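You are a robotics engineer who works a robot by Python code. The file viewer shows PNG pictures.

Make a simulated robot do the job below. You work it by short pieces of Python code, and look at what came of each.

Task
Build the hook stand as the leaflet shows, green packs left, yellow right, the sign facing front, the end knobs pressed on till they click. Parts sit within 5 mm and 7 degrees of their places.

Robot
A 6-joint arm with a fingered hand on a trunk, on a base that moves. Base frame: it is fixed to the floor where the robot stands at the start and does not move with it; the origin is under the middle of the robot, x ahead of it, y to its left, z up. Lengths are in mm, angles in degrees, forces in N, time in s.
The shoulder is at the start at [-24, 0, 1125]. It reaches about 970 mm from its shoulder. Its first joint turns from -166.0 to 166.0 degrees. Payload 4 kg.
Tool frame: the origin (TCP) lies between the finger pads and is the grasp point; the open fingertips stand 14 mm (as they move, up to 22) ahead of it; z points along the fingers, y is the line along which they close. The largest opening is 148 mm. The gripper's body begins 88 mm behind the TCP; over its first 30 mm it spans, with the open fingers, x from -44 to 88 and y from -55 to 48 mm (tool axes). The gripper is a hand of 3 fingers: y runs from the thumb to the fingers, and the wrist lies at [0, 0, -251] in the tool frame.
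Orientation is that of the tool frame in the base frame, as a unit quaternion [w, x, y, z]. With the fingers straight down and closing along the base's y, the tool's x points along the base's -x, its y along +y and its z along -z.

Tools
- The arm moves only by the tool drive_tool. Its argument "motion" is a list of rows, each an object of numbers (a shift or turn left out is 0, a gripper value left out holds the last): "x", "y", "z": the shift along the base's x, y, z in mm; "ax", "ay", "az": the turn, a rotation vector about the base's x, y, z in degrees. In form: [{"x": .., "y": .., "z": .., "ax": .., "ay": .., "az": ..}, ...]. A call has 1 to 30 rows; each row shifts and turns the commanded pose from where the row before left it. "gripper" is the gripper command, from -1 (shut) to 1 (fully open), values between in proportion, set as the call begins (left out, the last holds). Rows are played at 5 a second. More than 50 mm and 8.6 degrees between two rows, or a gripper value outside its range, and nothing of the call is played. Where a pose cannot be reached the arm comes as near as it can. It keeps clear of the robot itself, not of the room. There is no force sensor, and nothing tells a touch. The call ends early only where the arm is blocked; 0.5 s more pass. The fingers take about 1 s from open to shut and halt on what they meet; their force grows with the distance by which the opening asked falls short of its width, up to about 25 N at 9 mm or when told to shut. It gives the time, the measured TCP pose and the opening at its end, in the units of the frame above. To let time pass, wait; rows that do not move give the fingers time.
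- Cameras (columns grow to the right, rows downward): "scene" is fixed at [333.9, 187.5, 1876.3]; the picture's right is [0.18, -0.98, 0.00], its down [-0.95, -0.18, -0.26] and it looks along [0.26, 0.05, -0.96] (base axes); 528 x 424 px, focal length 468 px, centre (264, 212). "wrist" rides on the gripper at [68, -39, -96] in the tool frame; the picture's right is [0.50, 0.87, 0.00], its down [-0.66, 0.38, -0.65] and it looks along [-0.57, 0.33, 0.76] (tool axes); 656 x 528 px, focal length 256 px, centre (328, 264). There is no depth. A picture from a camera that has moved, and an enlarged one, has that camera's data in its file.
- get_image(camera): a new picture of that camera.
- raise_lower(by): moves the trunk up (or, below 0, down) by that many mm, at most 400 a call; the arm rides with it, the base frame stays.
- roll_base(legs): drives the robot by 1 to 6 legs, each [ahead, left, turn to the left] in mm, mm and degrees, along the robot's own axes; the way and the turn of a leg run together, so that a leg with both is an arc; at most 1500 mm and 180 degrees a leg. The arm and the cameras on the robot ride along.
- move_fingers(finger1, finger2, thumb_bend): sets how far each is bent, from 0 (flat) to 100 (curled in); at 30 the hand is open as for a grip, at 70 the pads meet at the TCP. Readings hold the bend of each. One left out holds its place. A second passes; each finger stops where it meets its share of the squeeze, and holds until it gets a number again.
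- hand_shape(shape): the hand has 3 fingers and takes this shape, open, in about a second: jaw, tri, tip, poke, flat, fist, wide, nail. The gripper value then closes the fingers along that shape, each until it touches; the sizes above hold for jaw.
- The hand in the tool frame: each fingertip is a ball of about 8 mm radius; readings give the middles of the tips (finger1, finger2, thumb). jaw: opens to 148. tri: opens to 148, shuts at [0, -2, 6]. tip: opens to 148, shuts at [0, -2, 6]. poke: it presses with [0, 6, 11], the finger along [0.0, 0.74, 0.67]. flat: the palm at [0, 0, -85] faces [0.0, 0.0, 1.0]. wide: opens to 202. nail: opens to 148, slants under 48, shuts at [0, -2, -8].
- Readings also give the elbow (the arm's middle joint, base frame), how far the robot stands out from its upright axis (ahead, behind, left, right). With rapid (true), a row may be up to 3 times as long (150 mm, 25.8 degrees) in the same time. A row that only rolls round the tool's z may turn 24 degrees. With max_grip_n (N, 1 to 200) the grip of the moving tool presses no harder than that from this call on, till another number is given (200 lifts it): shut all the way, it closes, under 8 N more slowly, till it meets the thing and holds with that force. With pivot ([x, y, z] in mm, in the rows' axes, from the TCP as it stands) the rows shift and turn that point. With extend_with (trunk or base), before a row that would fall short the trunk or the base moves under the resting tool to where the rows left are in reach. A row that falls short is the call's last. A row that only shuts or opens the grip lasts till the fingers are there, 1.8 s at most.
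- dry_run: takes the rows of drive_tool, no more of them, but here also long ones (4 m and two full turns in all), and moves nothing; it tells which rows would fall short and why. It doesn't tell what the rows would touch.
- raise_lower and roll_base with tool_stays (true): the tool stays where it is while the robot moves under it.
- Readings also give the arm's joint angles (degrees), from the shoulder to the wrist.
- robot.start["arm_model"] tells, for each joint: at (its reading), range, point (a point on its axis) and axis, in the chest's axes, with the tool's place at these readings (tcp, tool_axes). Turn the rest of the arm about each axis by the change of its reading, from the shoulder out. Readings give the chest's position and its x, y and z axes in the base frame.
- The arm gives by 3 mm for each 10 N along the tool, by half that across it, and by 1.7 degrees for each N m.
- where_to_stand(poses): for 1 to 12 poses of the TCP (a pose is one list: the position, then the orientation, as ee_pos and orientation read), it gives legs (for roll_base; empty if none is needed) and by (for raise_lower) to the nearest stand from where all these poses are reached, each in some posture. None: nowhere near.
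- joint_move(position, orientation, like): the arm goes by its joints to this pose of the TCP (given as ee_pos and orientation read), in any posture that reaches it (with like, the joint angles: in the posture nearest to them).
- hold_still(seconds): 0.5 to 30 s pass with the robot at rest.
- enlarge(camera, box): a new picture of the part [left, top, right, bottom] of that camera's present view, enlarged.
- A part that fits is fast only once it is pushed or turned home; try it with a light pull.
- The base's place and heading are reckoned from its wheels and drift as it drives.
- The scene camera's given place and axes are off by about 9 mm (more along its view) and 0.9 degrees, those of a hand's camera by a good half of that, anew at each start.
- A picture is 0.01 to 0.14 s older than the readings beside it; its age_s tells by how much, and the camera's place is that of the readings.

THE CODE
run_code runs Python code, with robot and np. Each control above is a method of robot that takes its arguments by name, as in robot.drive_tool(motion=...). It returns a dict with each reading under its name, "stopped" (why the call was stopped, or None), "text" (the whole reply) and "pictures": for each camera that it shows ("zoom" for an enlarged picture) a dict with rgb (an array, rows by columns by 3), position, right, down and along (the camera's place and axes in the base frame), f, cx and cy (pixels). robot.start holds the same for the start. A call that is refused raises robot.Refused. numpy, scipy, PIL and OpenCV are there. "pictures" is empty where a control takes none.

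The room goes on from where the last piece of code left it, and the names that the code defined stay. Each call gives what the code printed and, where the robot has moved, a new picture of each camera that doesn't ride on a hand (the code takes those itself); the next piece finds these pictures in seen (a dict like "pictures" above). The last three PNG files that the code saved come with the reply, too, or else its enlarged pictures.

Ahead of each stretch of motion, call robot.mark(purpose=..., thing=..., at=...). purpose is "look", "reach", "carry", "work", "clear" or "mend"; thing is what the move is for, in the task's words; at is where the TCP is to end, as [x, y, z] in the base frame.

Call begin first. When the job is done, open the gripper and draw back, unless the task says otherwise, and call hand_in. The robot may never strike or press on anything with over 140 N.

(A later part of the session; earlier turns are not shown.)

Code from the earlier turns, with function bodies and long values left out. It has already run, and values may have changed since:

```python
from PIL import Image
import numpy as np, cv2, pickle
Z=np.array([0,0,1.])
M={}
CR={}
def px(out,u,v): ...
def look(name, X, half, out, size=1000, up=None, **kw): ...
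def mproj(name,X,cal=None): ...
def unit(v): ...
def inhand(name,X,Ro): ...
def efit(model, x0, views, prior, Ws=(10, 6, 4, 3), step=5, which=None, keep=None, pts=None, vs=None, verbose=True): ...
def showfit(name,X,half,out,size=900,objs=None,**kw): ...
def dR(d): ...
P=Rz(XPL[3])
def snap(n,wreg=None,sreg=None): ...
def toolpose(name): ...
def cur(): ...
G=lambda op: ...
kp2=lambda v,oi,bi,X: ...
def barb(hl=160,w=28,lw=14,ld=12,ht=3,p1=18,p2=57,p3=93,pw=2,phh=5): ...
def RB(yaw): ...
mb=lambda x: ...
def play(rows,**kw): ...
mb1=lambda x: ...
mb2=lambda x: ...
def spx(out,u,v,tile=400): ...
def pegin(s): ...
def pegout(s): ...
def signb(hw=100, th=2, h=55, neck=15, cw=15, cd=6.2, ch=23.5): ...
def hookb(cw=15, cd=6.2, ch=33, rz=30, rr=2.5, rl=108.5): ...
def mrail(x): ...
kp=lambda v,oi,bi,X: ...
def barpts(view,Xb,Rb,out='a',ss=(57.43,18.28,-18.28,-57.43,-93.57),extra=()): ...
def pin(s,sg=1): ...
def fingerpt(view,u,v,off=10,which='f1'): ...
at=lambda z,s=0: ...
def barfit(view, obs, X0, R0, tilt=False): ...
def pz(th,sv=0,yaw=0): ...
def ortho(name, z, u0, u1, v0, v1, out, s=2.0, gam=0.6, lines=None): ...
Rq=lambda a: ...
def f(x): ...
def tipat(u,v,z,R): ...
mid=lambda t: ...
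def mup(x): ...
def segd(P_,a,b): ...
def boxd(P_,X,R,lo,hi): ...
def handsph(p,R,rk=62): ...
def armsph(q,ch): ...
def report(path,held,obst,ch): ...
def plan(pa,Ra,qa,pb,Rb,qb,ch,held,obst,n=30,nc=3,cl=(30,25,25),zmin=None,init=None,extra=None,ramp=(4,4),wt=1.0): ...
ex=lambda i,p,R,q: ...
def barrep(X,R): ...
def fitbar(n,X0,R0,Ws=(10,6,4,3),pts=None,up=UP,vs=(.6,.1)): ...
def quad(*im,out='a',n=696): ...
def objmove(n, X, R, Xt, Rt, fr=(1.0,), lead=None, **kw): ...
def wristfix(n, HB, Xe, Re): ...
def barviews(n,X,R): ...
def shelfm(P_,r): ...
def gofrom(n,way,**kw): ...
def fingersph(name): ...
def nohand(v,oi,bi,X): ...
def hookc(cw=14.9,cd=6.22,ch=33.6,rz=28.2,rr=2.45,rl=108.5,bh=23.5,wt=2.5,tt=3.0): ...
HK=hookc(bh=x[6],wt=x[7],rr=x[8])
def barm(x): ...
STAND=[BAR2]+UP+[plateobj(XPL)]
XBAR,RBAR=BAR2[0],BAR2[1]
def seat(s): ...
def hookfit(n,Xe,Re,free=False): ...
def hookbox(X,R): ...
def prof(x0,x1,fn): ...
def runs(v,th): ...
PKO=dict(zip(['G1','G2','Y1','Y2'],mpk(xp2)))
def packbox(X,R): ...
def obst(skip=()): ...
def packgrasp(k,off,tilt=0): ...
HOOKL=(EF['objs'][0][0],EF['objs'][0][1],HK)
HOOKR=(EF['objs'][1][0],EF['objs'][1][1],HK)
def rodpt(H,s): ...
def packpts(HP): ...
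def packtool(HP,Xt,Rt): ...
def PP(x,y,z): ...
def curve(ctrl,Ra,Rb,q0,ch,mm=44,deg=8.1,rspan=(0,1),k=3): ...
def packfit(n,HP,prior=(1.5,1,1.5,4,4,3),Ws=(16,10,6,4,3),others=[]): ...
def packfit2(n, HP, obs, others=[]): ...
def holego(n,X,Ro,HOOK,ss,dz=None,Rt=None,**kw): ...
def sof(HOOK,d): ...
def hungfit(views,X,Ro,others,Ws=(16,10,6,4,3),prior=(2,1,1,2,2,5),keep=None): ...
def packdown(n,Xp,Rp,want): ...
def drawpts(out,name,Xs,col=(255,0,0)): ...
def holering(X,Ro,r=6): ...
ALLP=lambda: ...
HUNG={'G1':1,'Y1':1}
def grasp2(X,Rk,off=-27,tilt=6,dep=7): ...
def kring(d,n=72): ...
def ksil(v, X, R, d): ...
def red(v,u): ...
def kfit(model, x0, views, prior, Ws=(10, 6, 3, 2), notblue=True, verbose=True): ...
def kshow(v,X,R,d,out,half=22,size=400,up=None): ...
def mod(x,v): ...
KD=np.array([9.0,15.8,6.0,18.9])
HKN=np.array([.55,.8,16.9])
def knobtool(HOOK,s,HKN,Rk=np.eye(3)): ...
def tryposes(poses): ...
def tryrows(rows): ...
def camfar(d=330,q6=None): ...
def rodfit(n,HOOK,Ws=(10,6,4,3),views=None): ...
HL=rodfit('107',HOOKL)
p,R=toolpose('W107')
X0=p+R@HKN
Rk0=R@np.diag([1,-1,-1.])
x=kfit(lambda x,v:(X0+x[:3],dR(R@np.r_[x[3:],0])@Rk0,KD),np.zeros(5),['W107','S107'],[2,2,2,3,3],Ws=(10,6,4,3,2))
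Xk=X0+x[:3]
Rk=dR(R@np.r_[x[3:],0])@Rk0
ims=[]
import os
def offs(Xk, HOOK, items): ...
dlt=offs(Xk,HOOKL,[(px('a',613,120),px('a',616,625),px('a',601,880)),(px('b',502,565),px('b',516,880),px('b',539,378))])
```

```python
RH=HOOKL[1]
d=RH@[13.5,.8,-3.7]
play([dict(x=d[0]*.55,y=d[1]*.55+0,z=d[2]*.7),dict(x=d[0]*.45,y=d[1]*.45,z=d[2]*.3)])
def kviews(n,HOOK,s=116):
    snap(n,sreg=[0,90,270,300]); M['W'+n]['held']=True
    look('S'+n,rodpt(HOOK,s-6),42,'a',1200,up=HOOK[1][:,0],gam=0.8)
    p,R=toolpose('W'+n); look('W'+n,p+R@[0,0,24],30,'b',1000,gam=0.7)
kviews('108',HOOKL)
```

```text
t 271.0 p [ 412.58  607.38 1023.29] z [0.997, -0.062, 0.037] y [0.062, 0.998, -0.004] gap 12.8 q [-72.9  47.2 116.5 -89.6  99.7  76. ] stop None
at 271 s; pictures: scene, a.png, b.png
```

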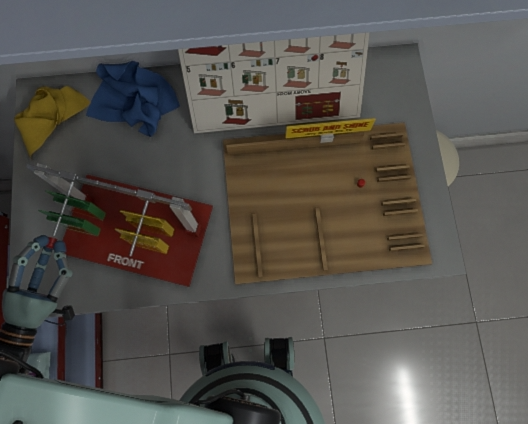

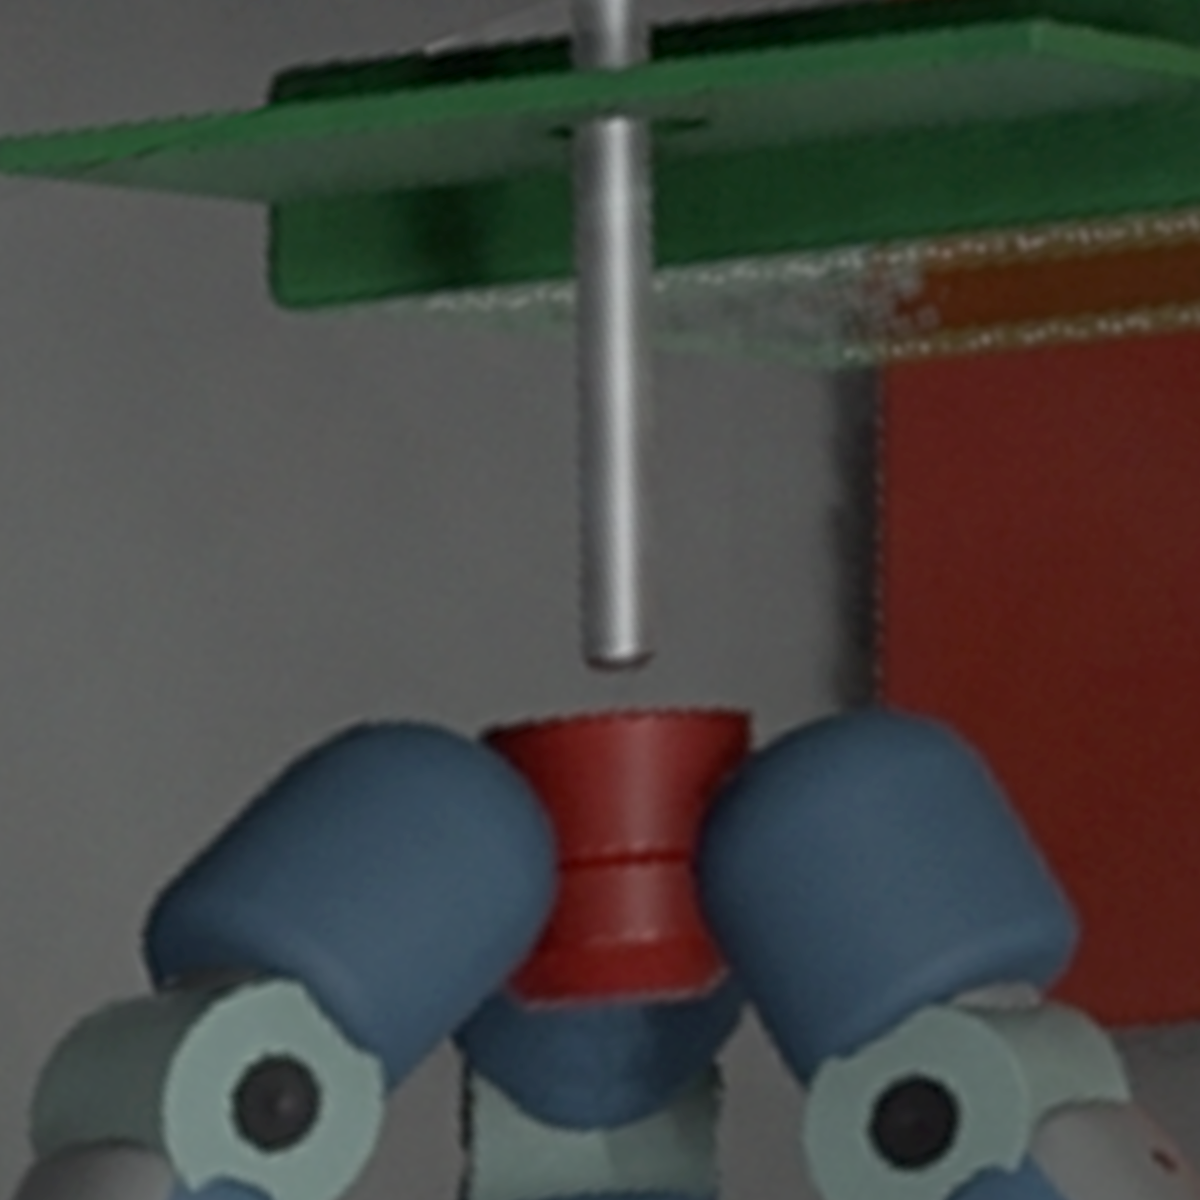

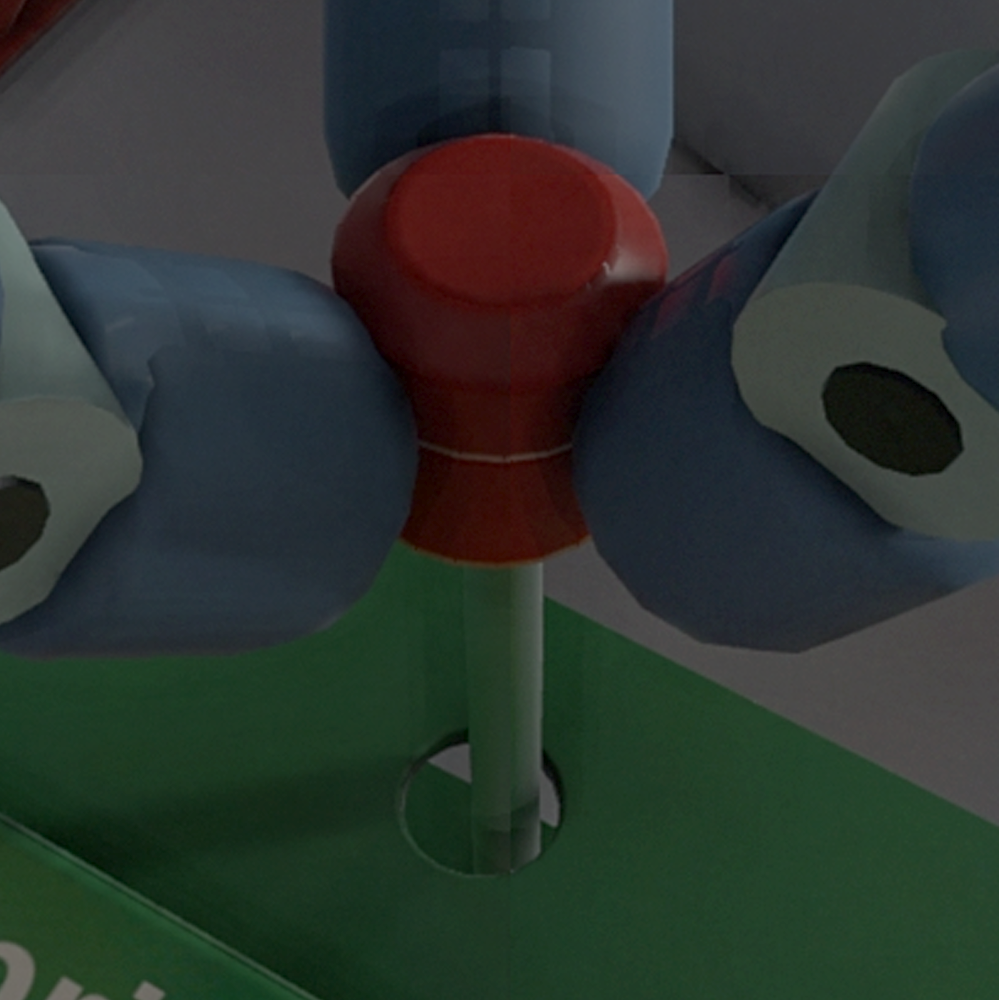

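```python
def shift(v0,v1,X,half=14):
    # how far the thing at X has moved in the picture between two scene views, in mm along the plate's back and left
    a=look(v0,X,half,'t',200).astype(np.float32); b=look(v1,X,half,'t',200).astype(np.float32); _,L,t=CR['t']; os.remove('t.png')
    a=cv2.GaussianBlur(a.mean(2),(0,0),2); b=cv2.GaussianBlur(b.mean(2),(0,0),2); m=50
    r=cv2.matchTemplate(b,a[m:-m,m:-m],cv2.TM_CCOEFF_NORMED); j,i=np.unravel_index(r.argmax(),r.shape); du=L@np.array([i-m,j-m],float)
    J=np.array([mproj(v0,X+P[:,k])-mproj(v0,X) for k in(0,1)]).T; return np.linalg.solve(J,du).round(2),round(float(r.max()),2)
PLX=STAND[-1]; 
def standmoved(v0,v1):
    for nm,X in [('clipL',HOOKL[0]+12*P[:,1]),('clipR',HOOKR[0]-12*P[:,1]),('topL',XBAR+128*P[:,1]),('topR',XBAR-128*P[:,1]),('FRONT',PP(-112,22,807.8)),('socketR',PP(-8,-125,830)),('rodRtip',rodpt(HOOKR,113))]:
        print(nm,*shift(v0,v1,X),end=' | ')
    print()
robot.mark(purpose='work',thing='end knob (left)',at=[float(v) for v in cur()[0]+RH@[15,0,0]])
d=RH@[10,-.35,.15]
play([dict(x=d[0]/3,y=d[1]/3,z=d[2]/3)]*3)
kviews('109',HOOKL); standmoved('S108','S109')
```

```text
t 272.0 p [ 422.71  605.43 1022.74] z [0.997, -0.062, 0.034] y [0.062, 0.998, -0.002] gap 11.9 q [-71.5  46.9 116.8 -90.9  99.3  75.9] stop None
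clipL [-0. -0.] 0.95 | clipR [-0. -0.] 1.0 | topL [-0. -0.] 1.0 | topR [-0. -0.] 1.0 | FRONT [-0. -0.] 1.0 | socketR [-0. -0.] 1.0 | rodRtip [-0. -0.] 1.0 |
at 272 s; pictures: scene, a.png, b.png
```

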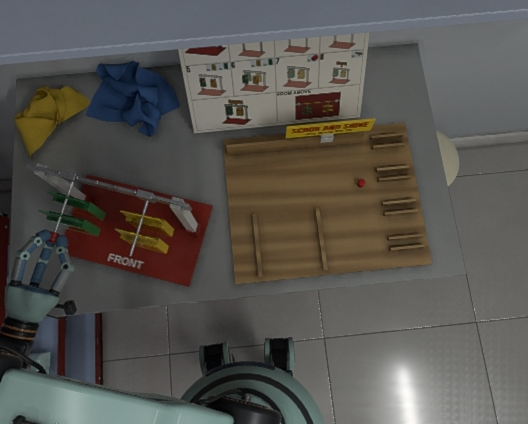

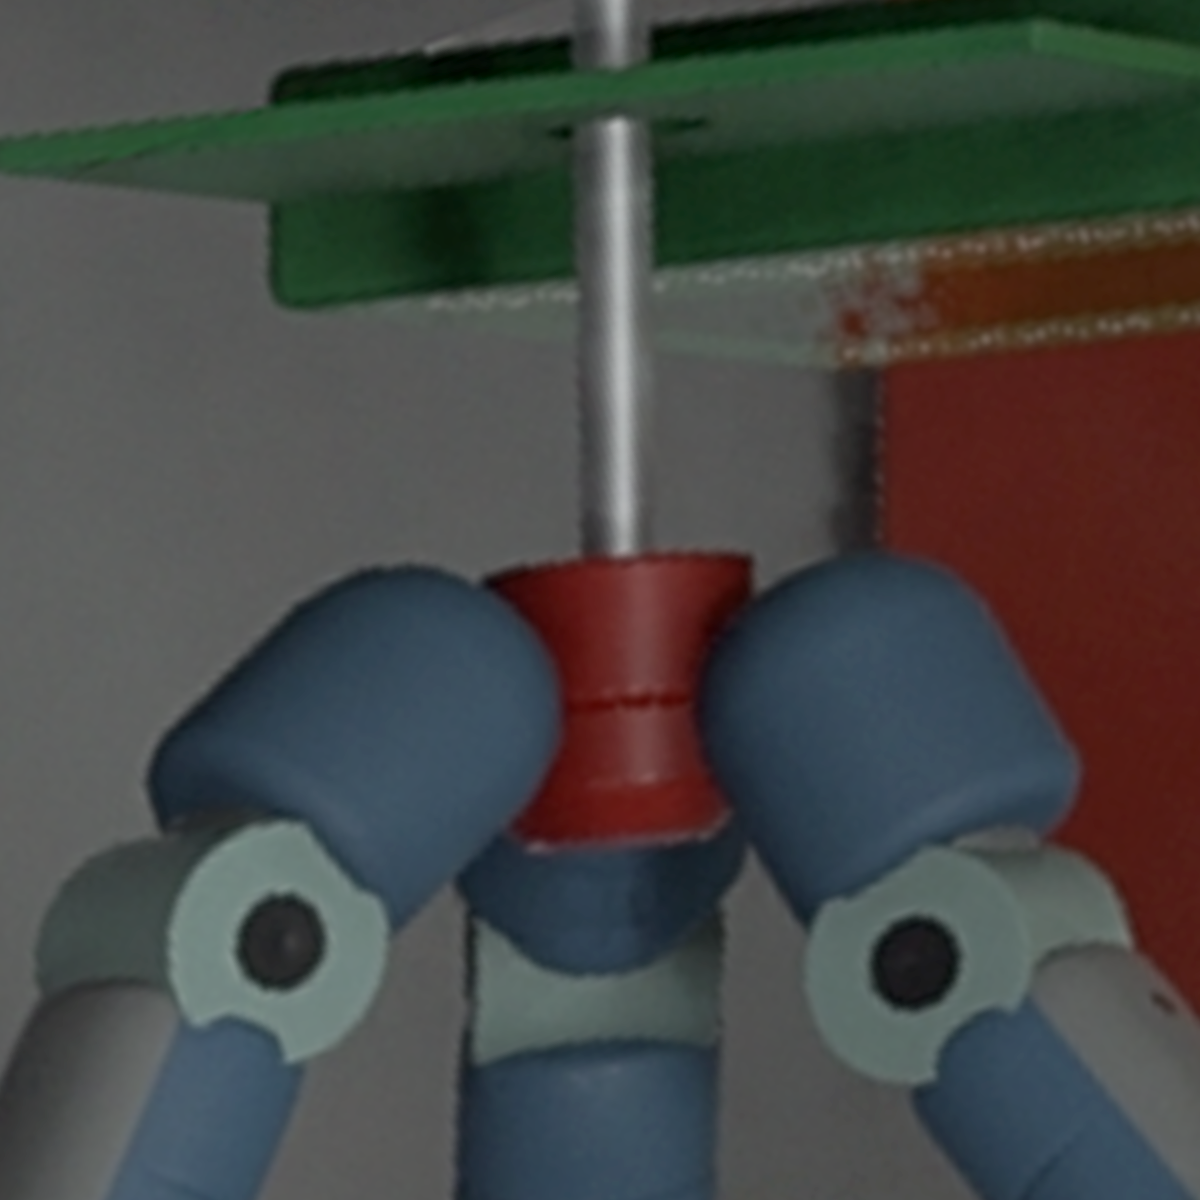

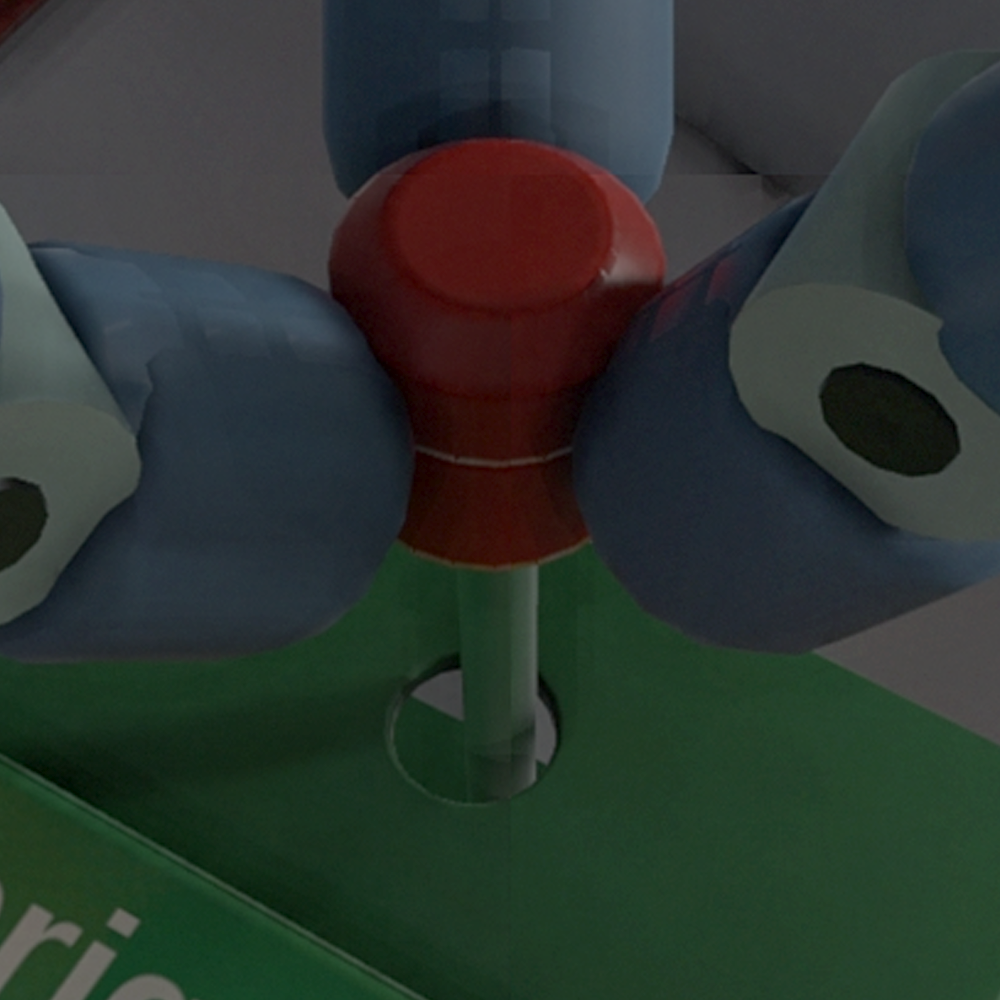

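```python
d=RH@[4,0,0]
play([dict(x=d[0]/2,y=d[1]/2,z=d[2]/2)]*2)
kviews('110',HOOKL); standmoved('S108','S110'); print('knob',shift('S109','S110',rodpt(HOOKL,108)+P[:,1]*-3,12),'finger',shift('S109','S110',rodpt(HOOKL,136)+P[:,1]*-26+10*Z,14))
```

```text
t 272.6 p [ 426.46  605.31 1023.46] z [0.997, -0.063, 0.037] y [0.063, 0.998, -0.002] gap 12.1 q [-71.   46.8 116.8 -91.5  99.2  75.9] stop None
clipL [ 1.53 -0.02] 0.95 | clipR [1.5  0.04] 0.99 | topL [ 1.78 -0.36] 0.97 | topR [1.5  0.02] 0.99 | FRONT [-0. -0.] 1.0 | socketR [ 0.07 -0.27] 1.0 | rodRtip [0.67 0.22] 0.96 | 
knob (array([3.12, 0.16]), 0.99) finger (array([ 3.25, -0.12]), 1.0)
at 273 s; pictures: scene, a.png, b.png
```

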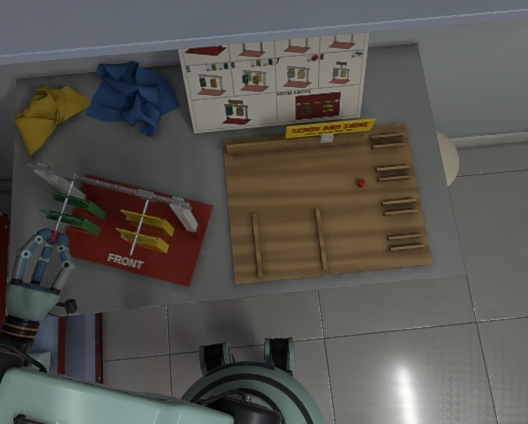

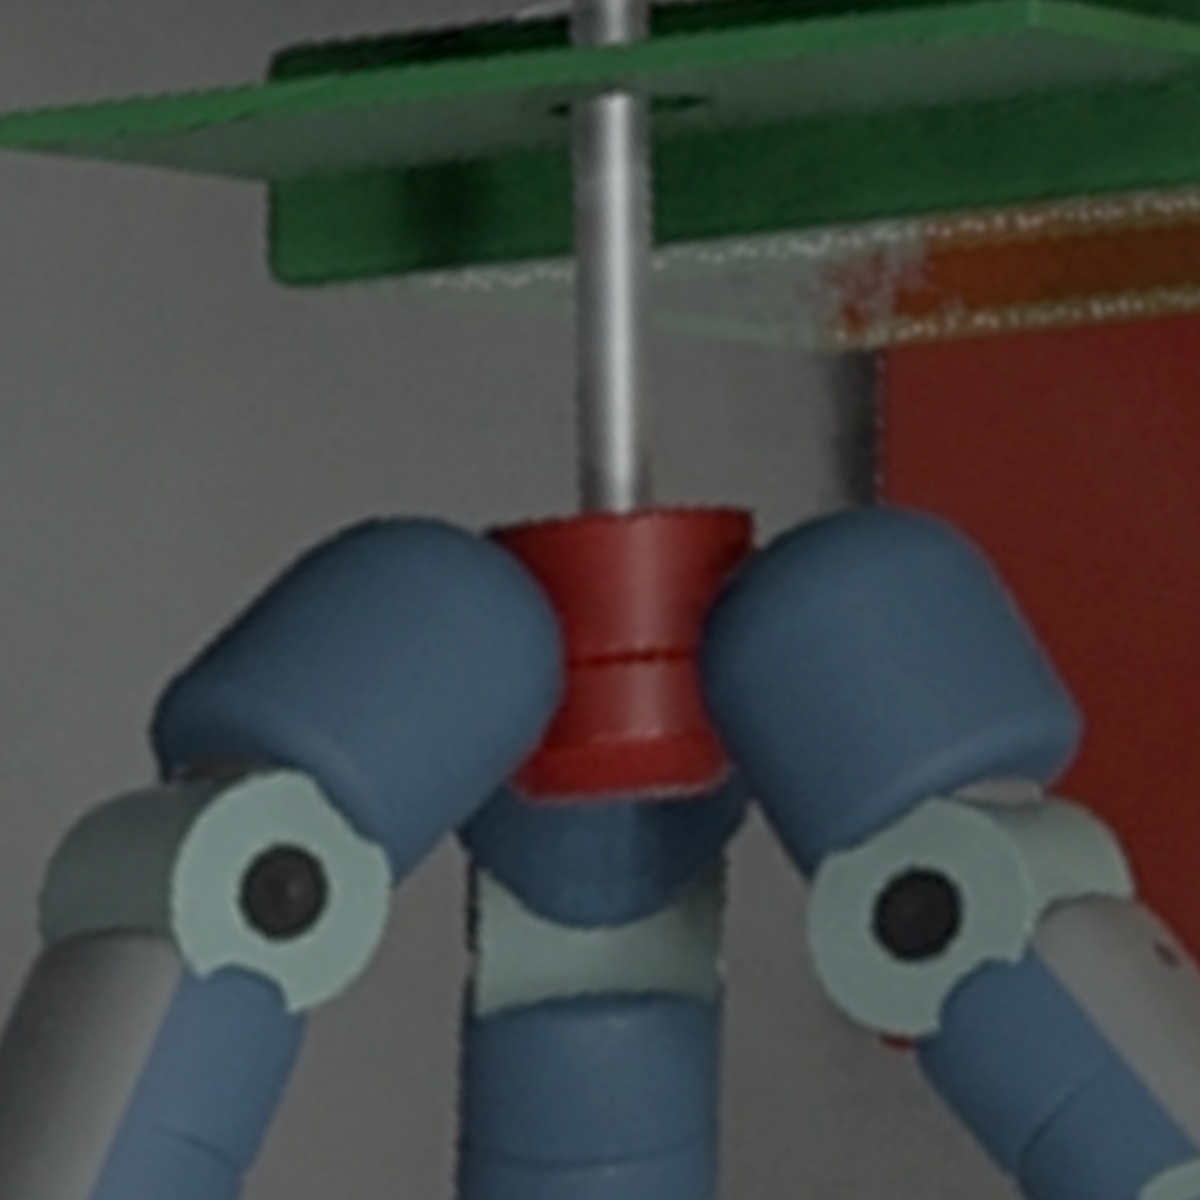

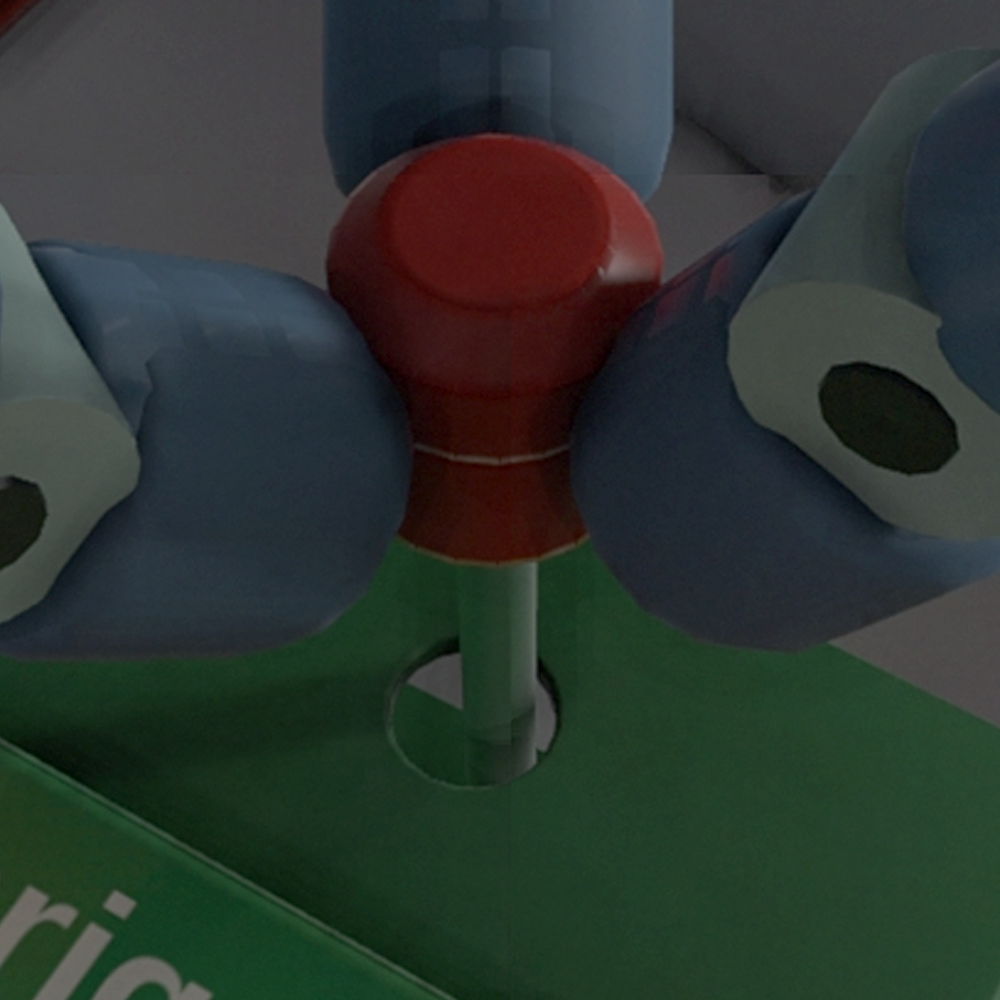

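```python
d=RH@[2.5,0,0]
play([dict(x=d[0]/2,y=d[1]/2,z=d[2]/2)]*2)
kviews('111',HOOKL); standmoved('S108','S111'); print('knob',shift('S109','S111',rodpt(HOOKL,108)+P[:,1]*-3,16),'finger',shift('S109','S111',rodpt(HOOKL,136)+P[:,1]*-26+10*Z,16))
```

```text
t 273.5 p [ 429.09  603.9  1023.81] z [0.997, -0.064, 0.038] y [0.064, 0.998, -0.002] gap 12.5 q [-70.7  46.7 116.9 -91.7  99.2  75.9] stop None
clipL [3.2  0.01] 0.95 | clipR [3.31 0.03] 0.97 | topL [3.34 0.1 ] 0.98 | topR [ 3.17 -0.05] 0.99 | FRONT [-0. -0.] 1.0 | socketR [ 0.24 -0.37] 0.99 | rodRtip [3.06 0.58] 0.93 | 
knob (array([5.13, 0.41]), 0.99) finger (array([5.47, 0.19]), 0.99)
at 273 s; pictures: scene, a.png, b.png
```

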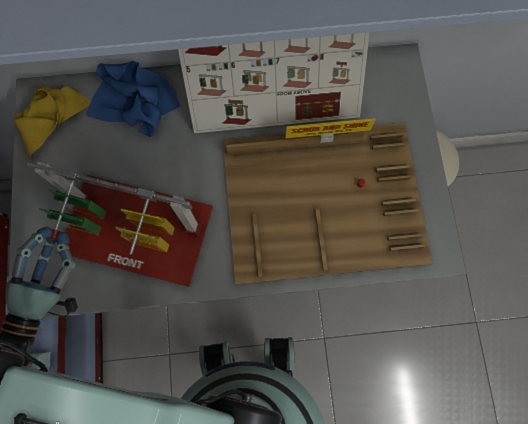

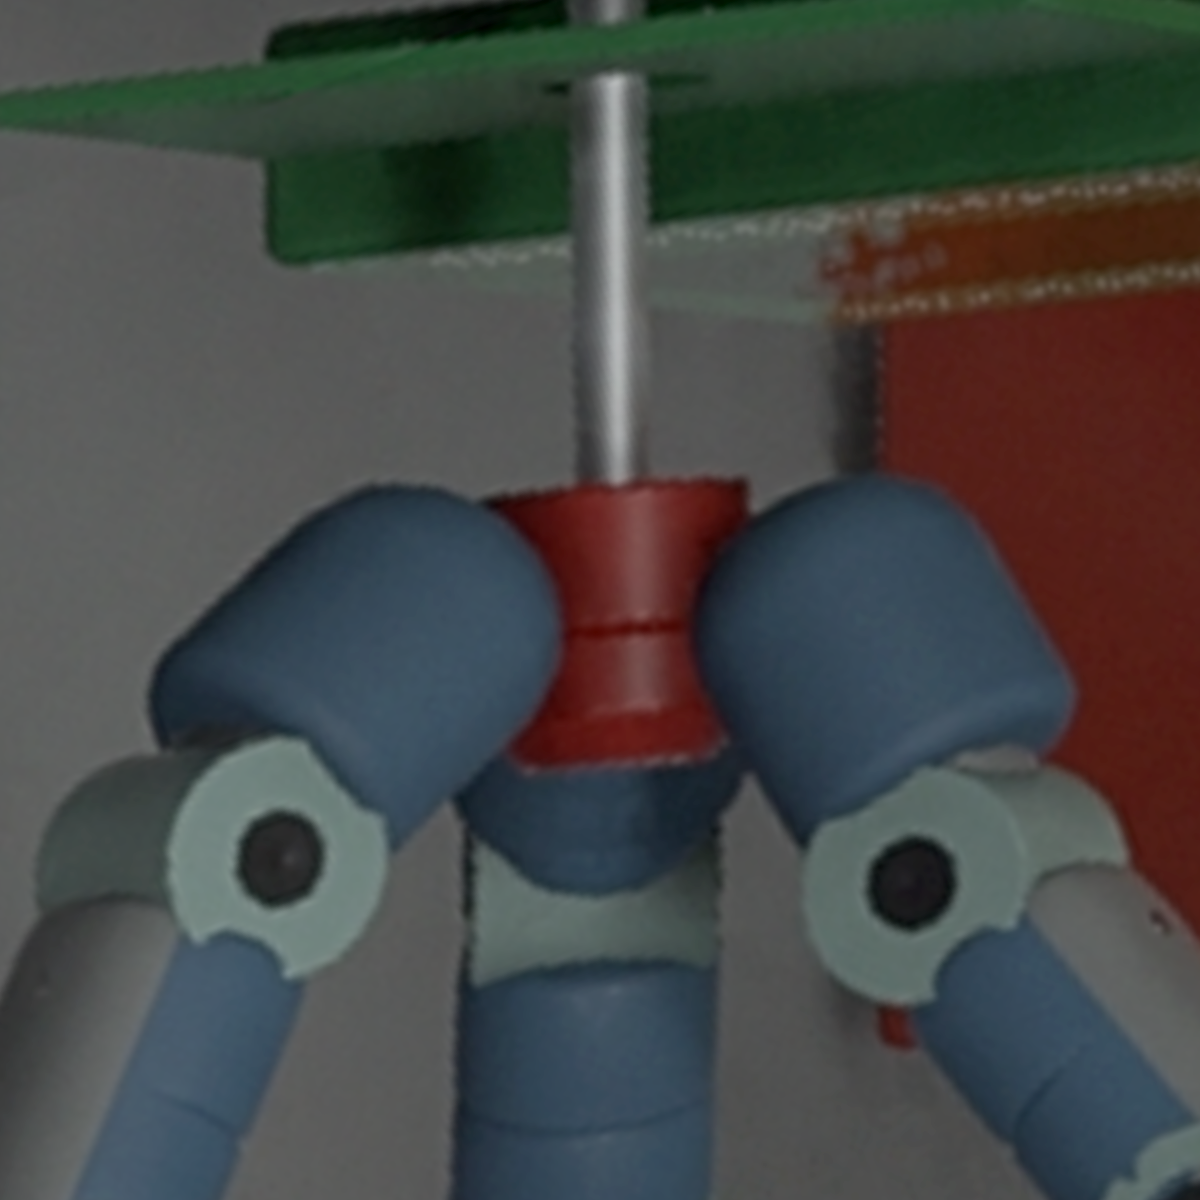

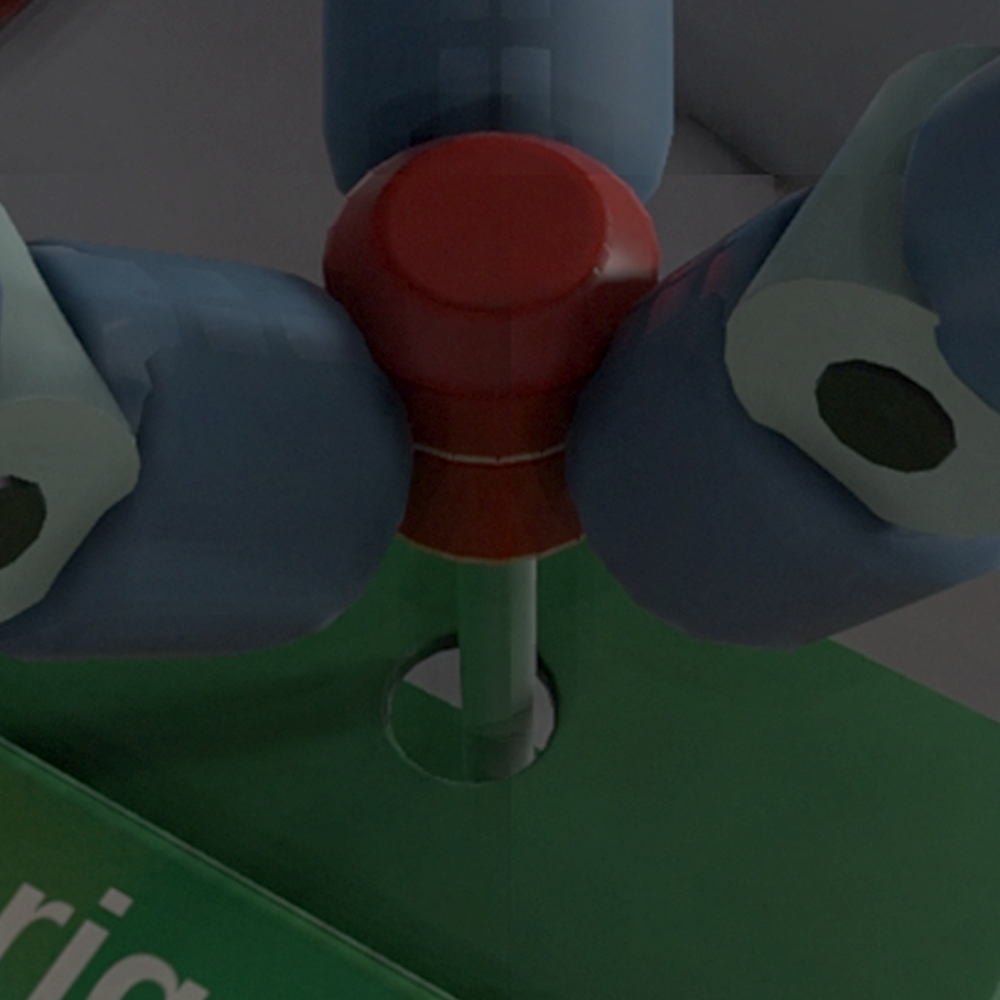

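```python
d=RH@[3,0,0.6]
play([dict(x=d[0]/2,y=d[1]/2,z=d[2]/2)]*2)
kviews('112',HOOKL); standmoved('S108','S112'); print('knob',shift('S111','S112',rodpt(HOOKL,104)+P[:,1]*-3,16),'finger',shift('S111','S112',rodpt(HOOKL,131)+P[:,1]*-26+10*Z,16),'clip',shift('S111','S112',HOOKL[0]+3*P[:,0],16))
print('plate corners',[shift('S108','S112',PP(x,y,807.8)) for x,y in[(-125,-130),(-125,130),(25,-130)]]); print(STAND[-1])
```

```text
t 274.4 p [ 430.69  604.03 1023.49] z [0.997, -0.064, 0.038] y [0.064, 0.998, -0.002] gap 12.9 q [-70.5  46.6 116.9 -91.9  99.1  75.8] stop None
clipL [3.8  0.09] 0.96 | clipR [3.59 0.12] 0.96 | topL [ 3.83 -0.01] 0.99 | topR [3.45 0.04] 0.99 | FRONT [-0. -0.] 1.0 | socketR [ 0.24 -0.37] 0.99 | rodRtip [3.16 0.76] 0.94 | 
knob (array([0.96, 0.19]), 0.99) finger (array([1.45, 0.21]), 1.0) clip (array([0.48, 0.18]), 0.98)
plate corners [(array([-0., -0.]), 0.99), (array([-0.14, -7.47]), 0.55), (array([4.74, 3.58]), 0.99)]
(array([542.94, 523.54, 807.78]), array([[ 1.  ,  0.06,  0.  ],
       [-0.06,  1.  ,  0.  ],
       [ 0.  ,  0.  ,  1.  ]]), [([np.float64(-130.0814218463932), np.float64(-160.08391227813945), np.float64(-7.699769323876655)], [np.float64(70.05445352239256), np.float64(160.08391227813945), 0], 1.8), ([np.float64(-13.904301651003797), np.float64(-149.23093672326286), 0], [np.float64(13.904301651003797), np.float64(-145.51225074112347), np.float64(40.01128679917027)], 1.0), ([np.float64(-13.904301651003797), np.float64(-125.14101940339462), 0], [np.float64(13.904301651003797), np.float64(-121.42233342125526), np.float64(40.01128679917027)], 1.0), ([np.float64(-13.904301651003797), np.float64(-146.51225074112347), 0], [np.float64(-10.185615668864429), np.float64(-124.14101940339462), np.float64(40.01128679917027)], 1.0), ([np.float64(10.185615668864429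), np.float64(-146.51225074112347), 0], [np.float64(13.904301651003797), np.float64(-124.14101940339462), np.float64(40.01128679917027)], 1.0), ([np.float64(-13.904301651003797), np.float64(121.42233342125526), 0], [np.float64(13.904301651003797), np.float64(125.14101940339462), np.float64(40.01128679917027)], 1.0), ([np.float64(-13.904301651003797), np.float64(145.51225074112347), 0], [np.float64(13.904301651003797), np.float64(149.23093672326286), np.float64(40.01128679917027)], 1.0), ([np.float64(-13.904301651003797), np.float64(124.14101940339462), 0], [np.float64(-10.185615668864429), np.float64(146.51225074112347), np.float64(40.01128679917027)], 1.0), ([np.float64(10.185615668864429), np.float64(124.14101940339462), 0], [np.float64(13.904301651003797), np.float64(146.51225074112347), np.float64(40.01128679917027)], 1.0)])
at 274 s; pictures: scene, a.png, b.png
```

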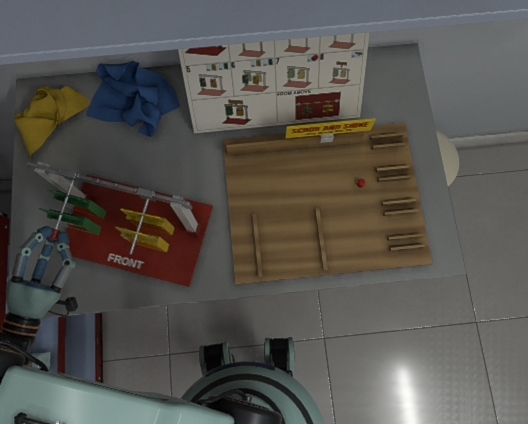

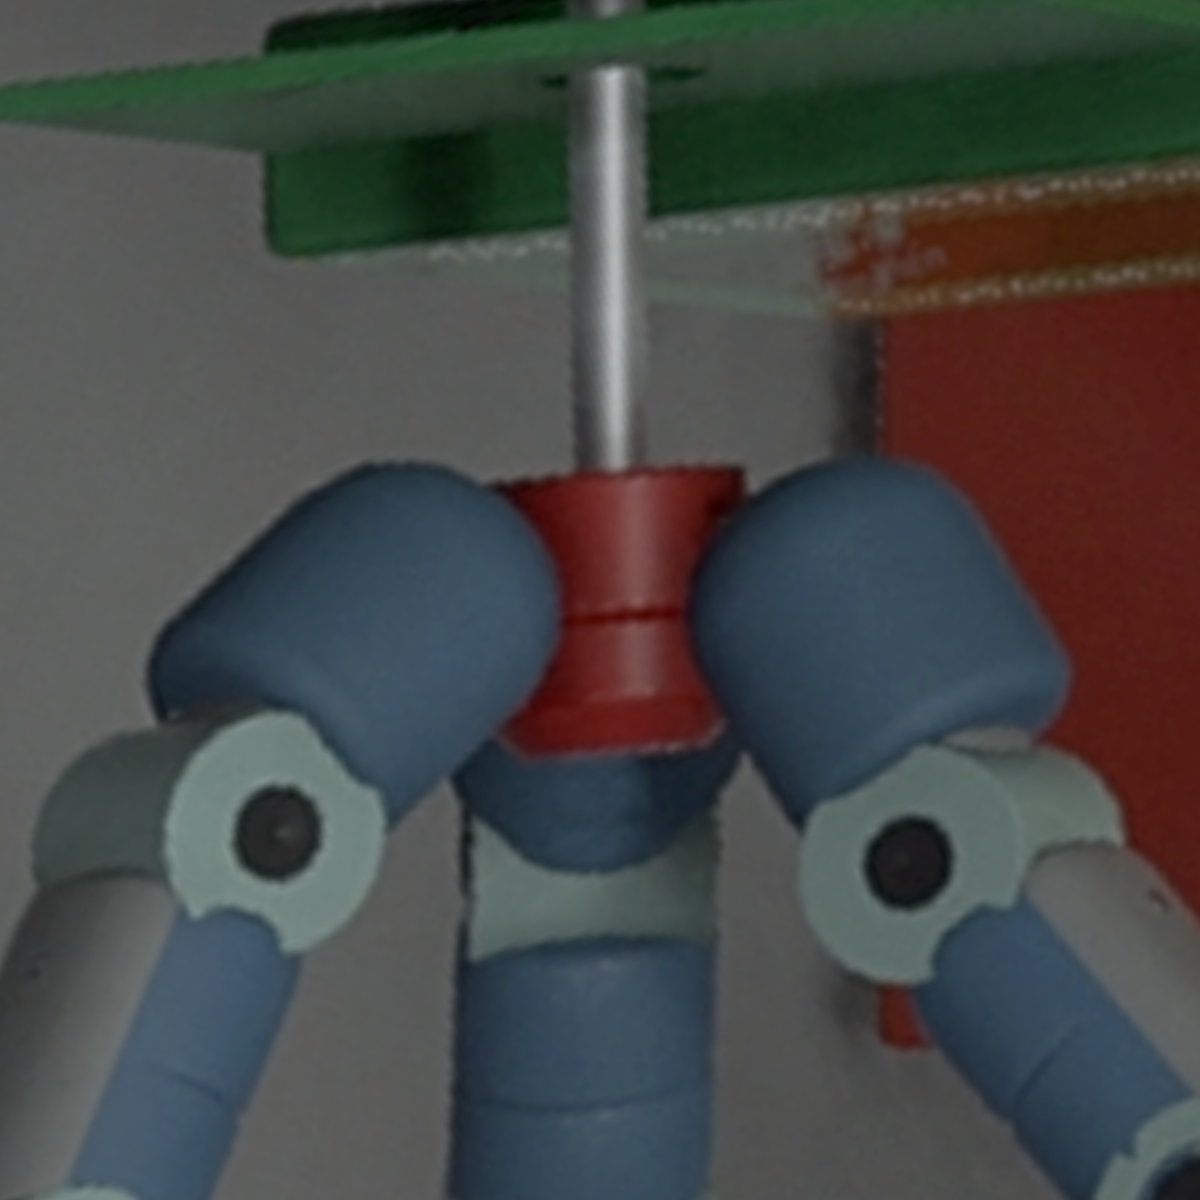

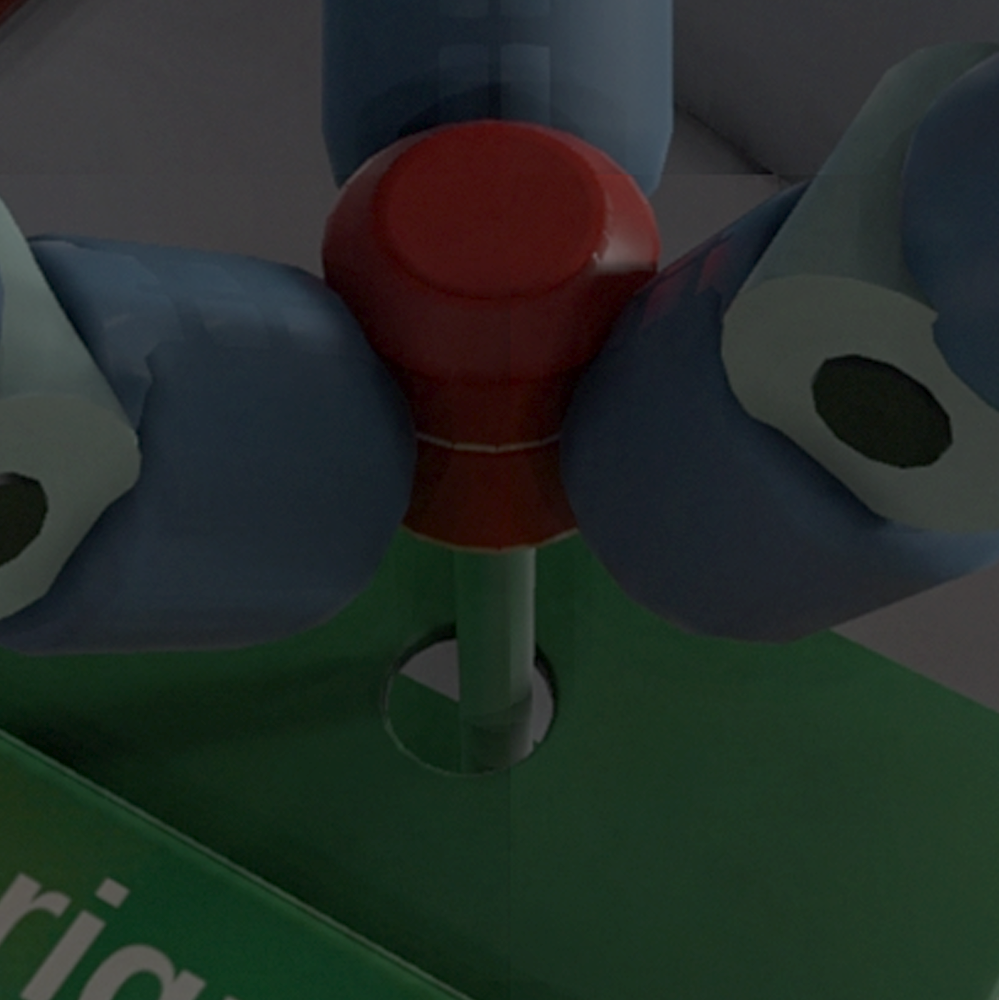

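```python
d=RH@[2,0,0]
play([dict(x=d[0],y=d[1],z=d[2])])
kviews('113',HOOKL); standmoved('S108','S113'); print('knob',shift('S112','S113',rodpt(HOOKL,103)+P[:,1]*-3,16),'finger',shift('S112','S113',rodpt(HOOKL,130)+P[:,1]*-26+10*Z,16),'clip',shift('S112','S113',HOOKL[0]+3*P[:,0],16))
print('plate corner',shift('S108','S113',PP(-130,-160,807.8)))
```

```text
t 275.1 p [ 431.43  605.77 1023.82] z [0.997, -0.063, 0.037] y [0.064, 0.998, -0.002] gap 12.9 q [-70.3  46.6 116.9 -92.1  99.   75.8] stop None
clipL [4.25 0.11] 0.97 | clipR [3.76 0.03] 0.95 | topL [ 4.35 -0.26] 0.99 | topR [3.73 0.12] 0.99 | FRONT [-0. -0.] 1.0 | socketR [ 0.24 -0.37] 0.99 | rodRtip [3.43 0.85] 0.93 | 
knob (array([0.46, 0.17]), 0.99) finger (array([1.  , 0.03]), 1.0) clip (array([ 0.4 , -0.19]), 0.98)
plate corner (array([-0., -0.]), 1.0)
at 275 s; pictures: scene, a.png, b.png
```

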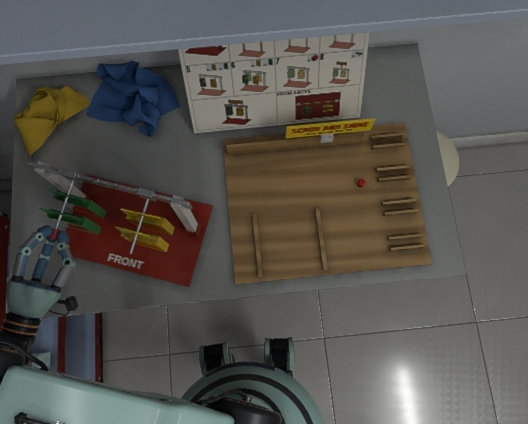

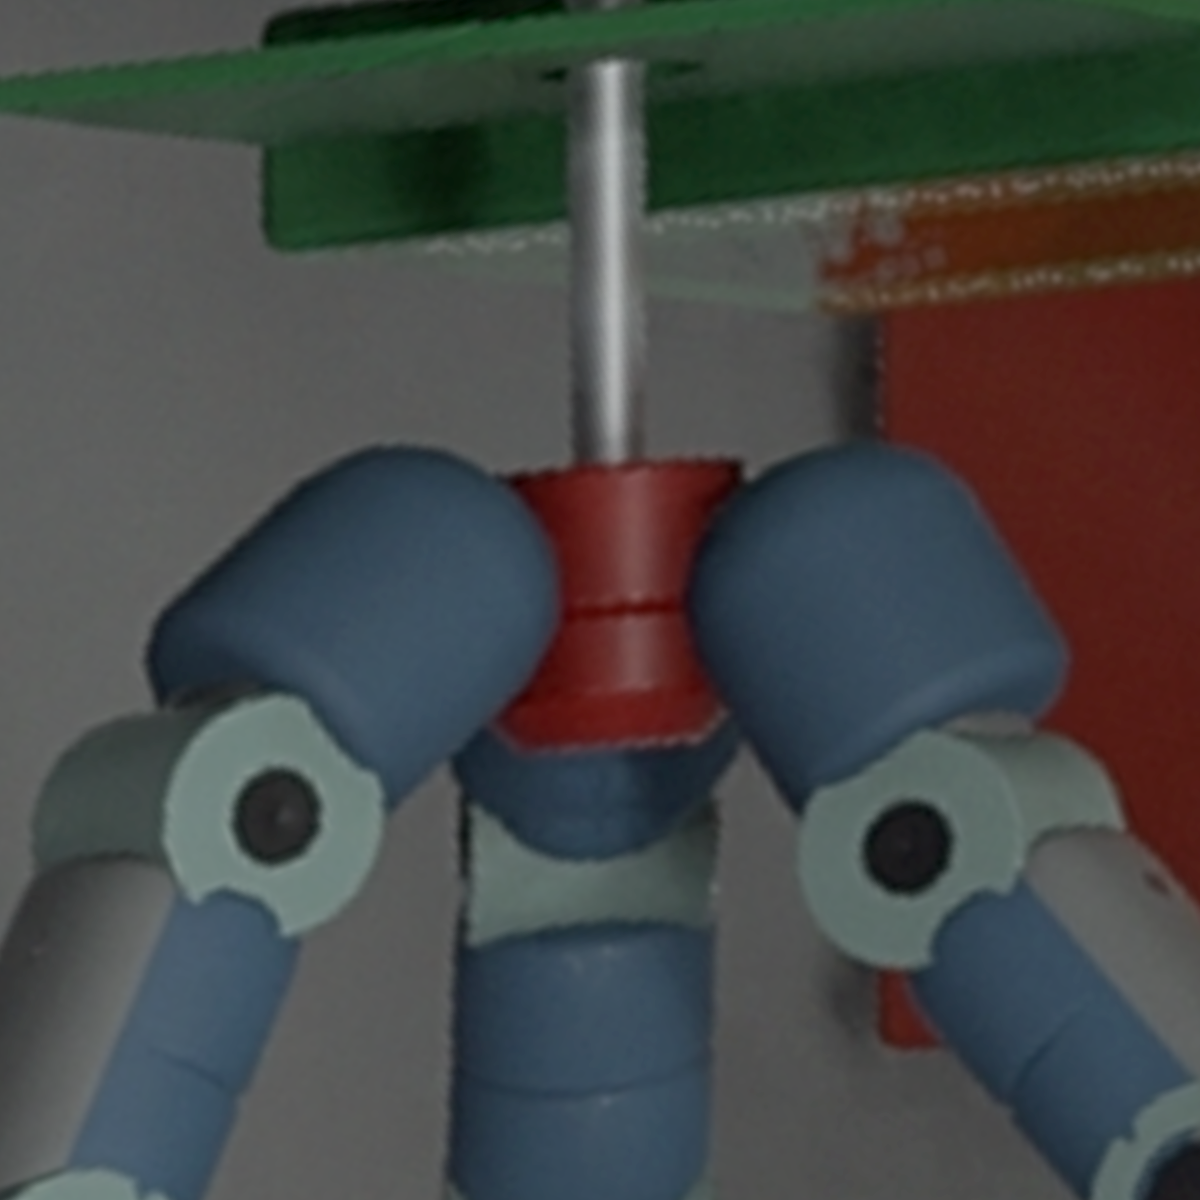

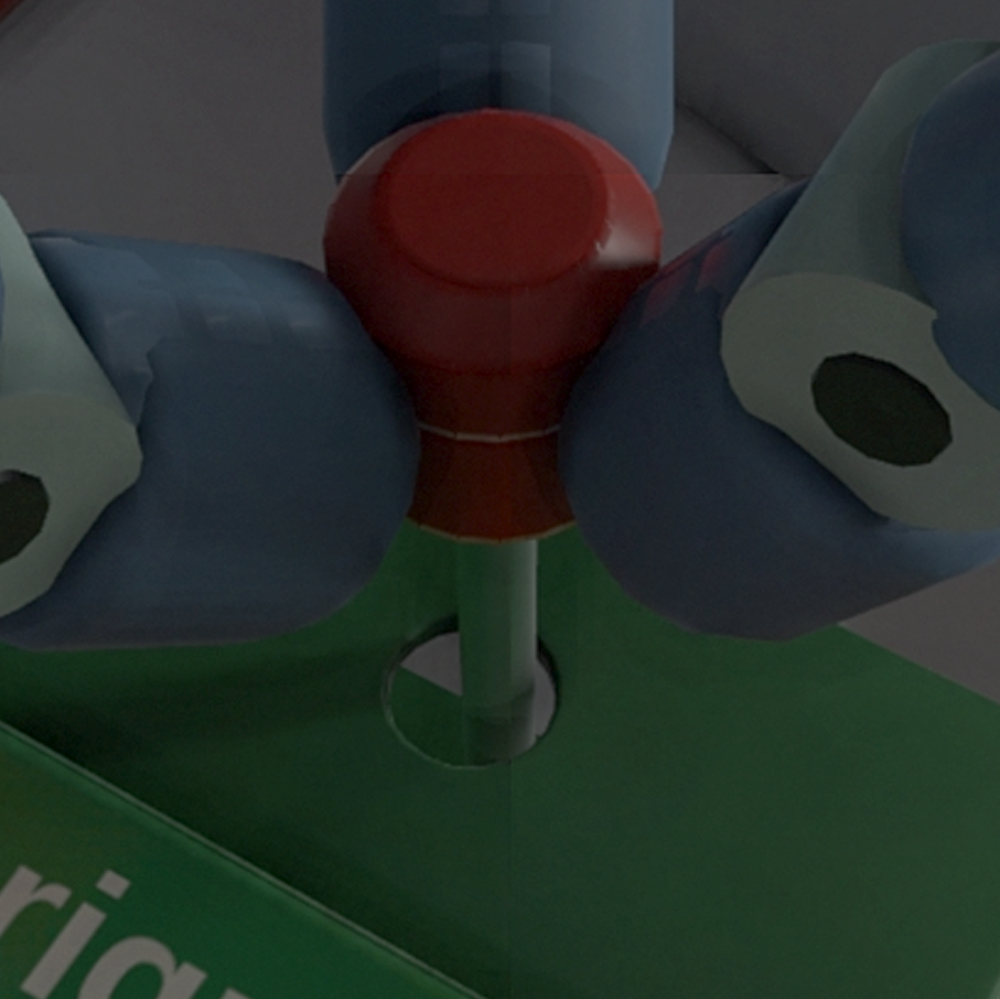

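```python
d=RH@[-10.7,0,-.6]
play([dict(x=d[0]/3,y=d[1]/3,z=d[2]/3)]*3)
kviews('114',HOOKL); standmoved('S108','S114'); print('knob',shift('S109','S114',rodpt(HOOKL,108)+P[:,1]*-3,16),'finger',shift('S109','S114',rodpt(HOOKL,136)+P[:,1]*-26+10*Z,16),'clip',shift('S109','S114',HOOKL[0],16))
```

```text
t 276.3 p [ 423.32  605.66 1022.88] z [0.997, -0.062, 0.038] y [0.062, 0.998, -0.003] gap 13.0 q [-71.4  46.9 116.9 -91.1  99.3  76. ] stop None
clipL [-1.81 -0.08] 0.96 | clipR [-1.5  -0.04] 0.99 | topL [-1.78 -0.24] 0.98 | topR [-1.5  -0.02] 0.99 | FRONT [-0. -0.] 1.0 | socketR [-0.03  0.14] 1.0 | rodRtip [-0.47 -0.45] 0.97 | 
knob (array([ 0.77, -0.39]), 0.99) finger (array([ 1.11, -0.43]), 1.0) clip (array([-1.79, -1.17]), 0.96)
at 276 s; pictures: scene, a.png, b.png
```

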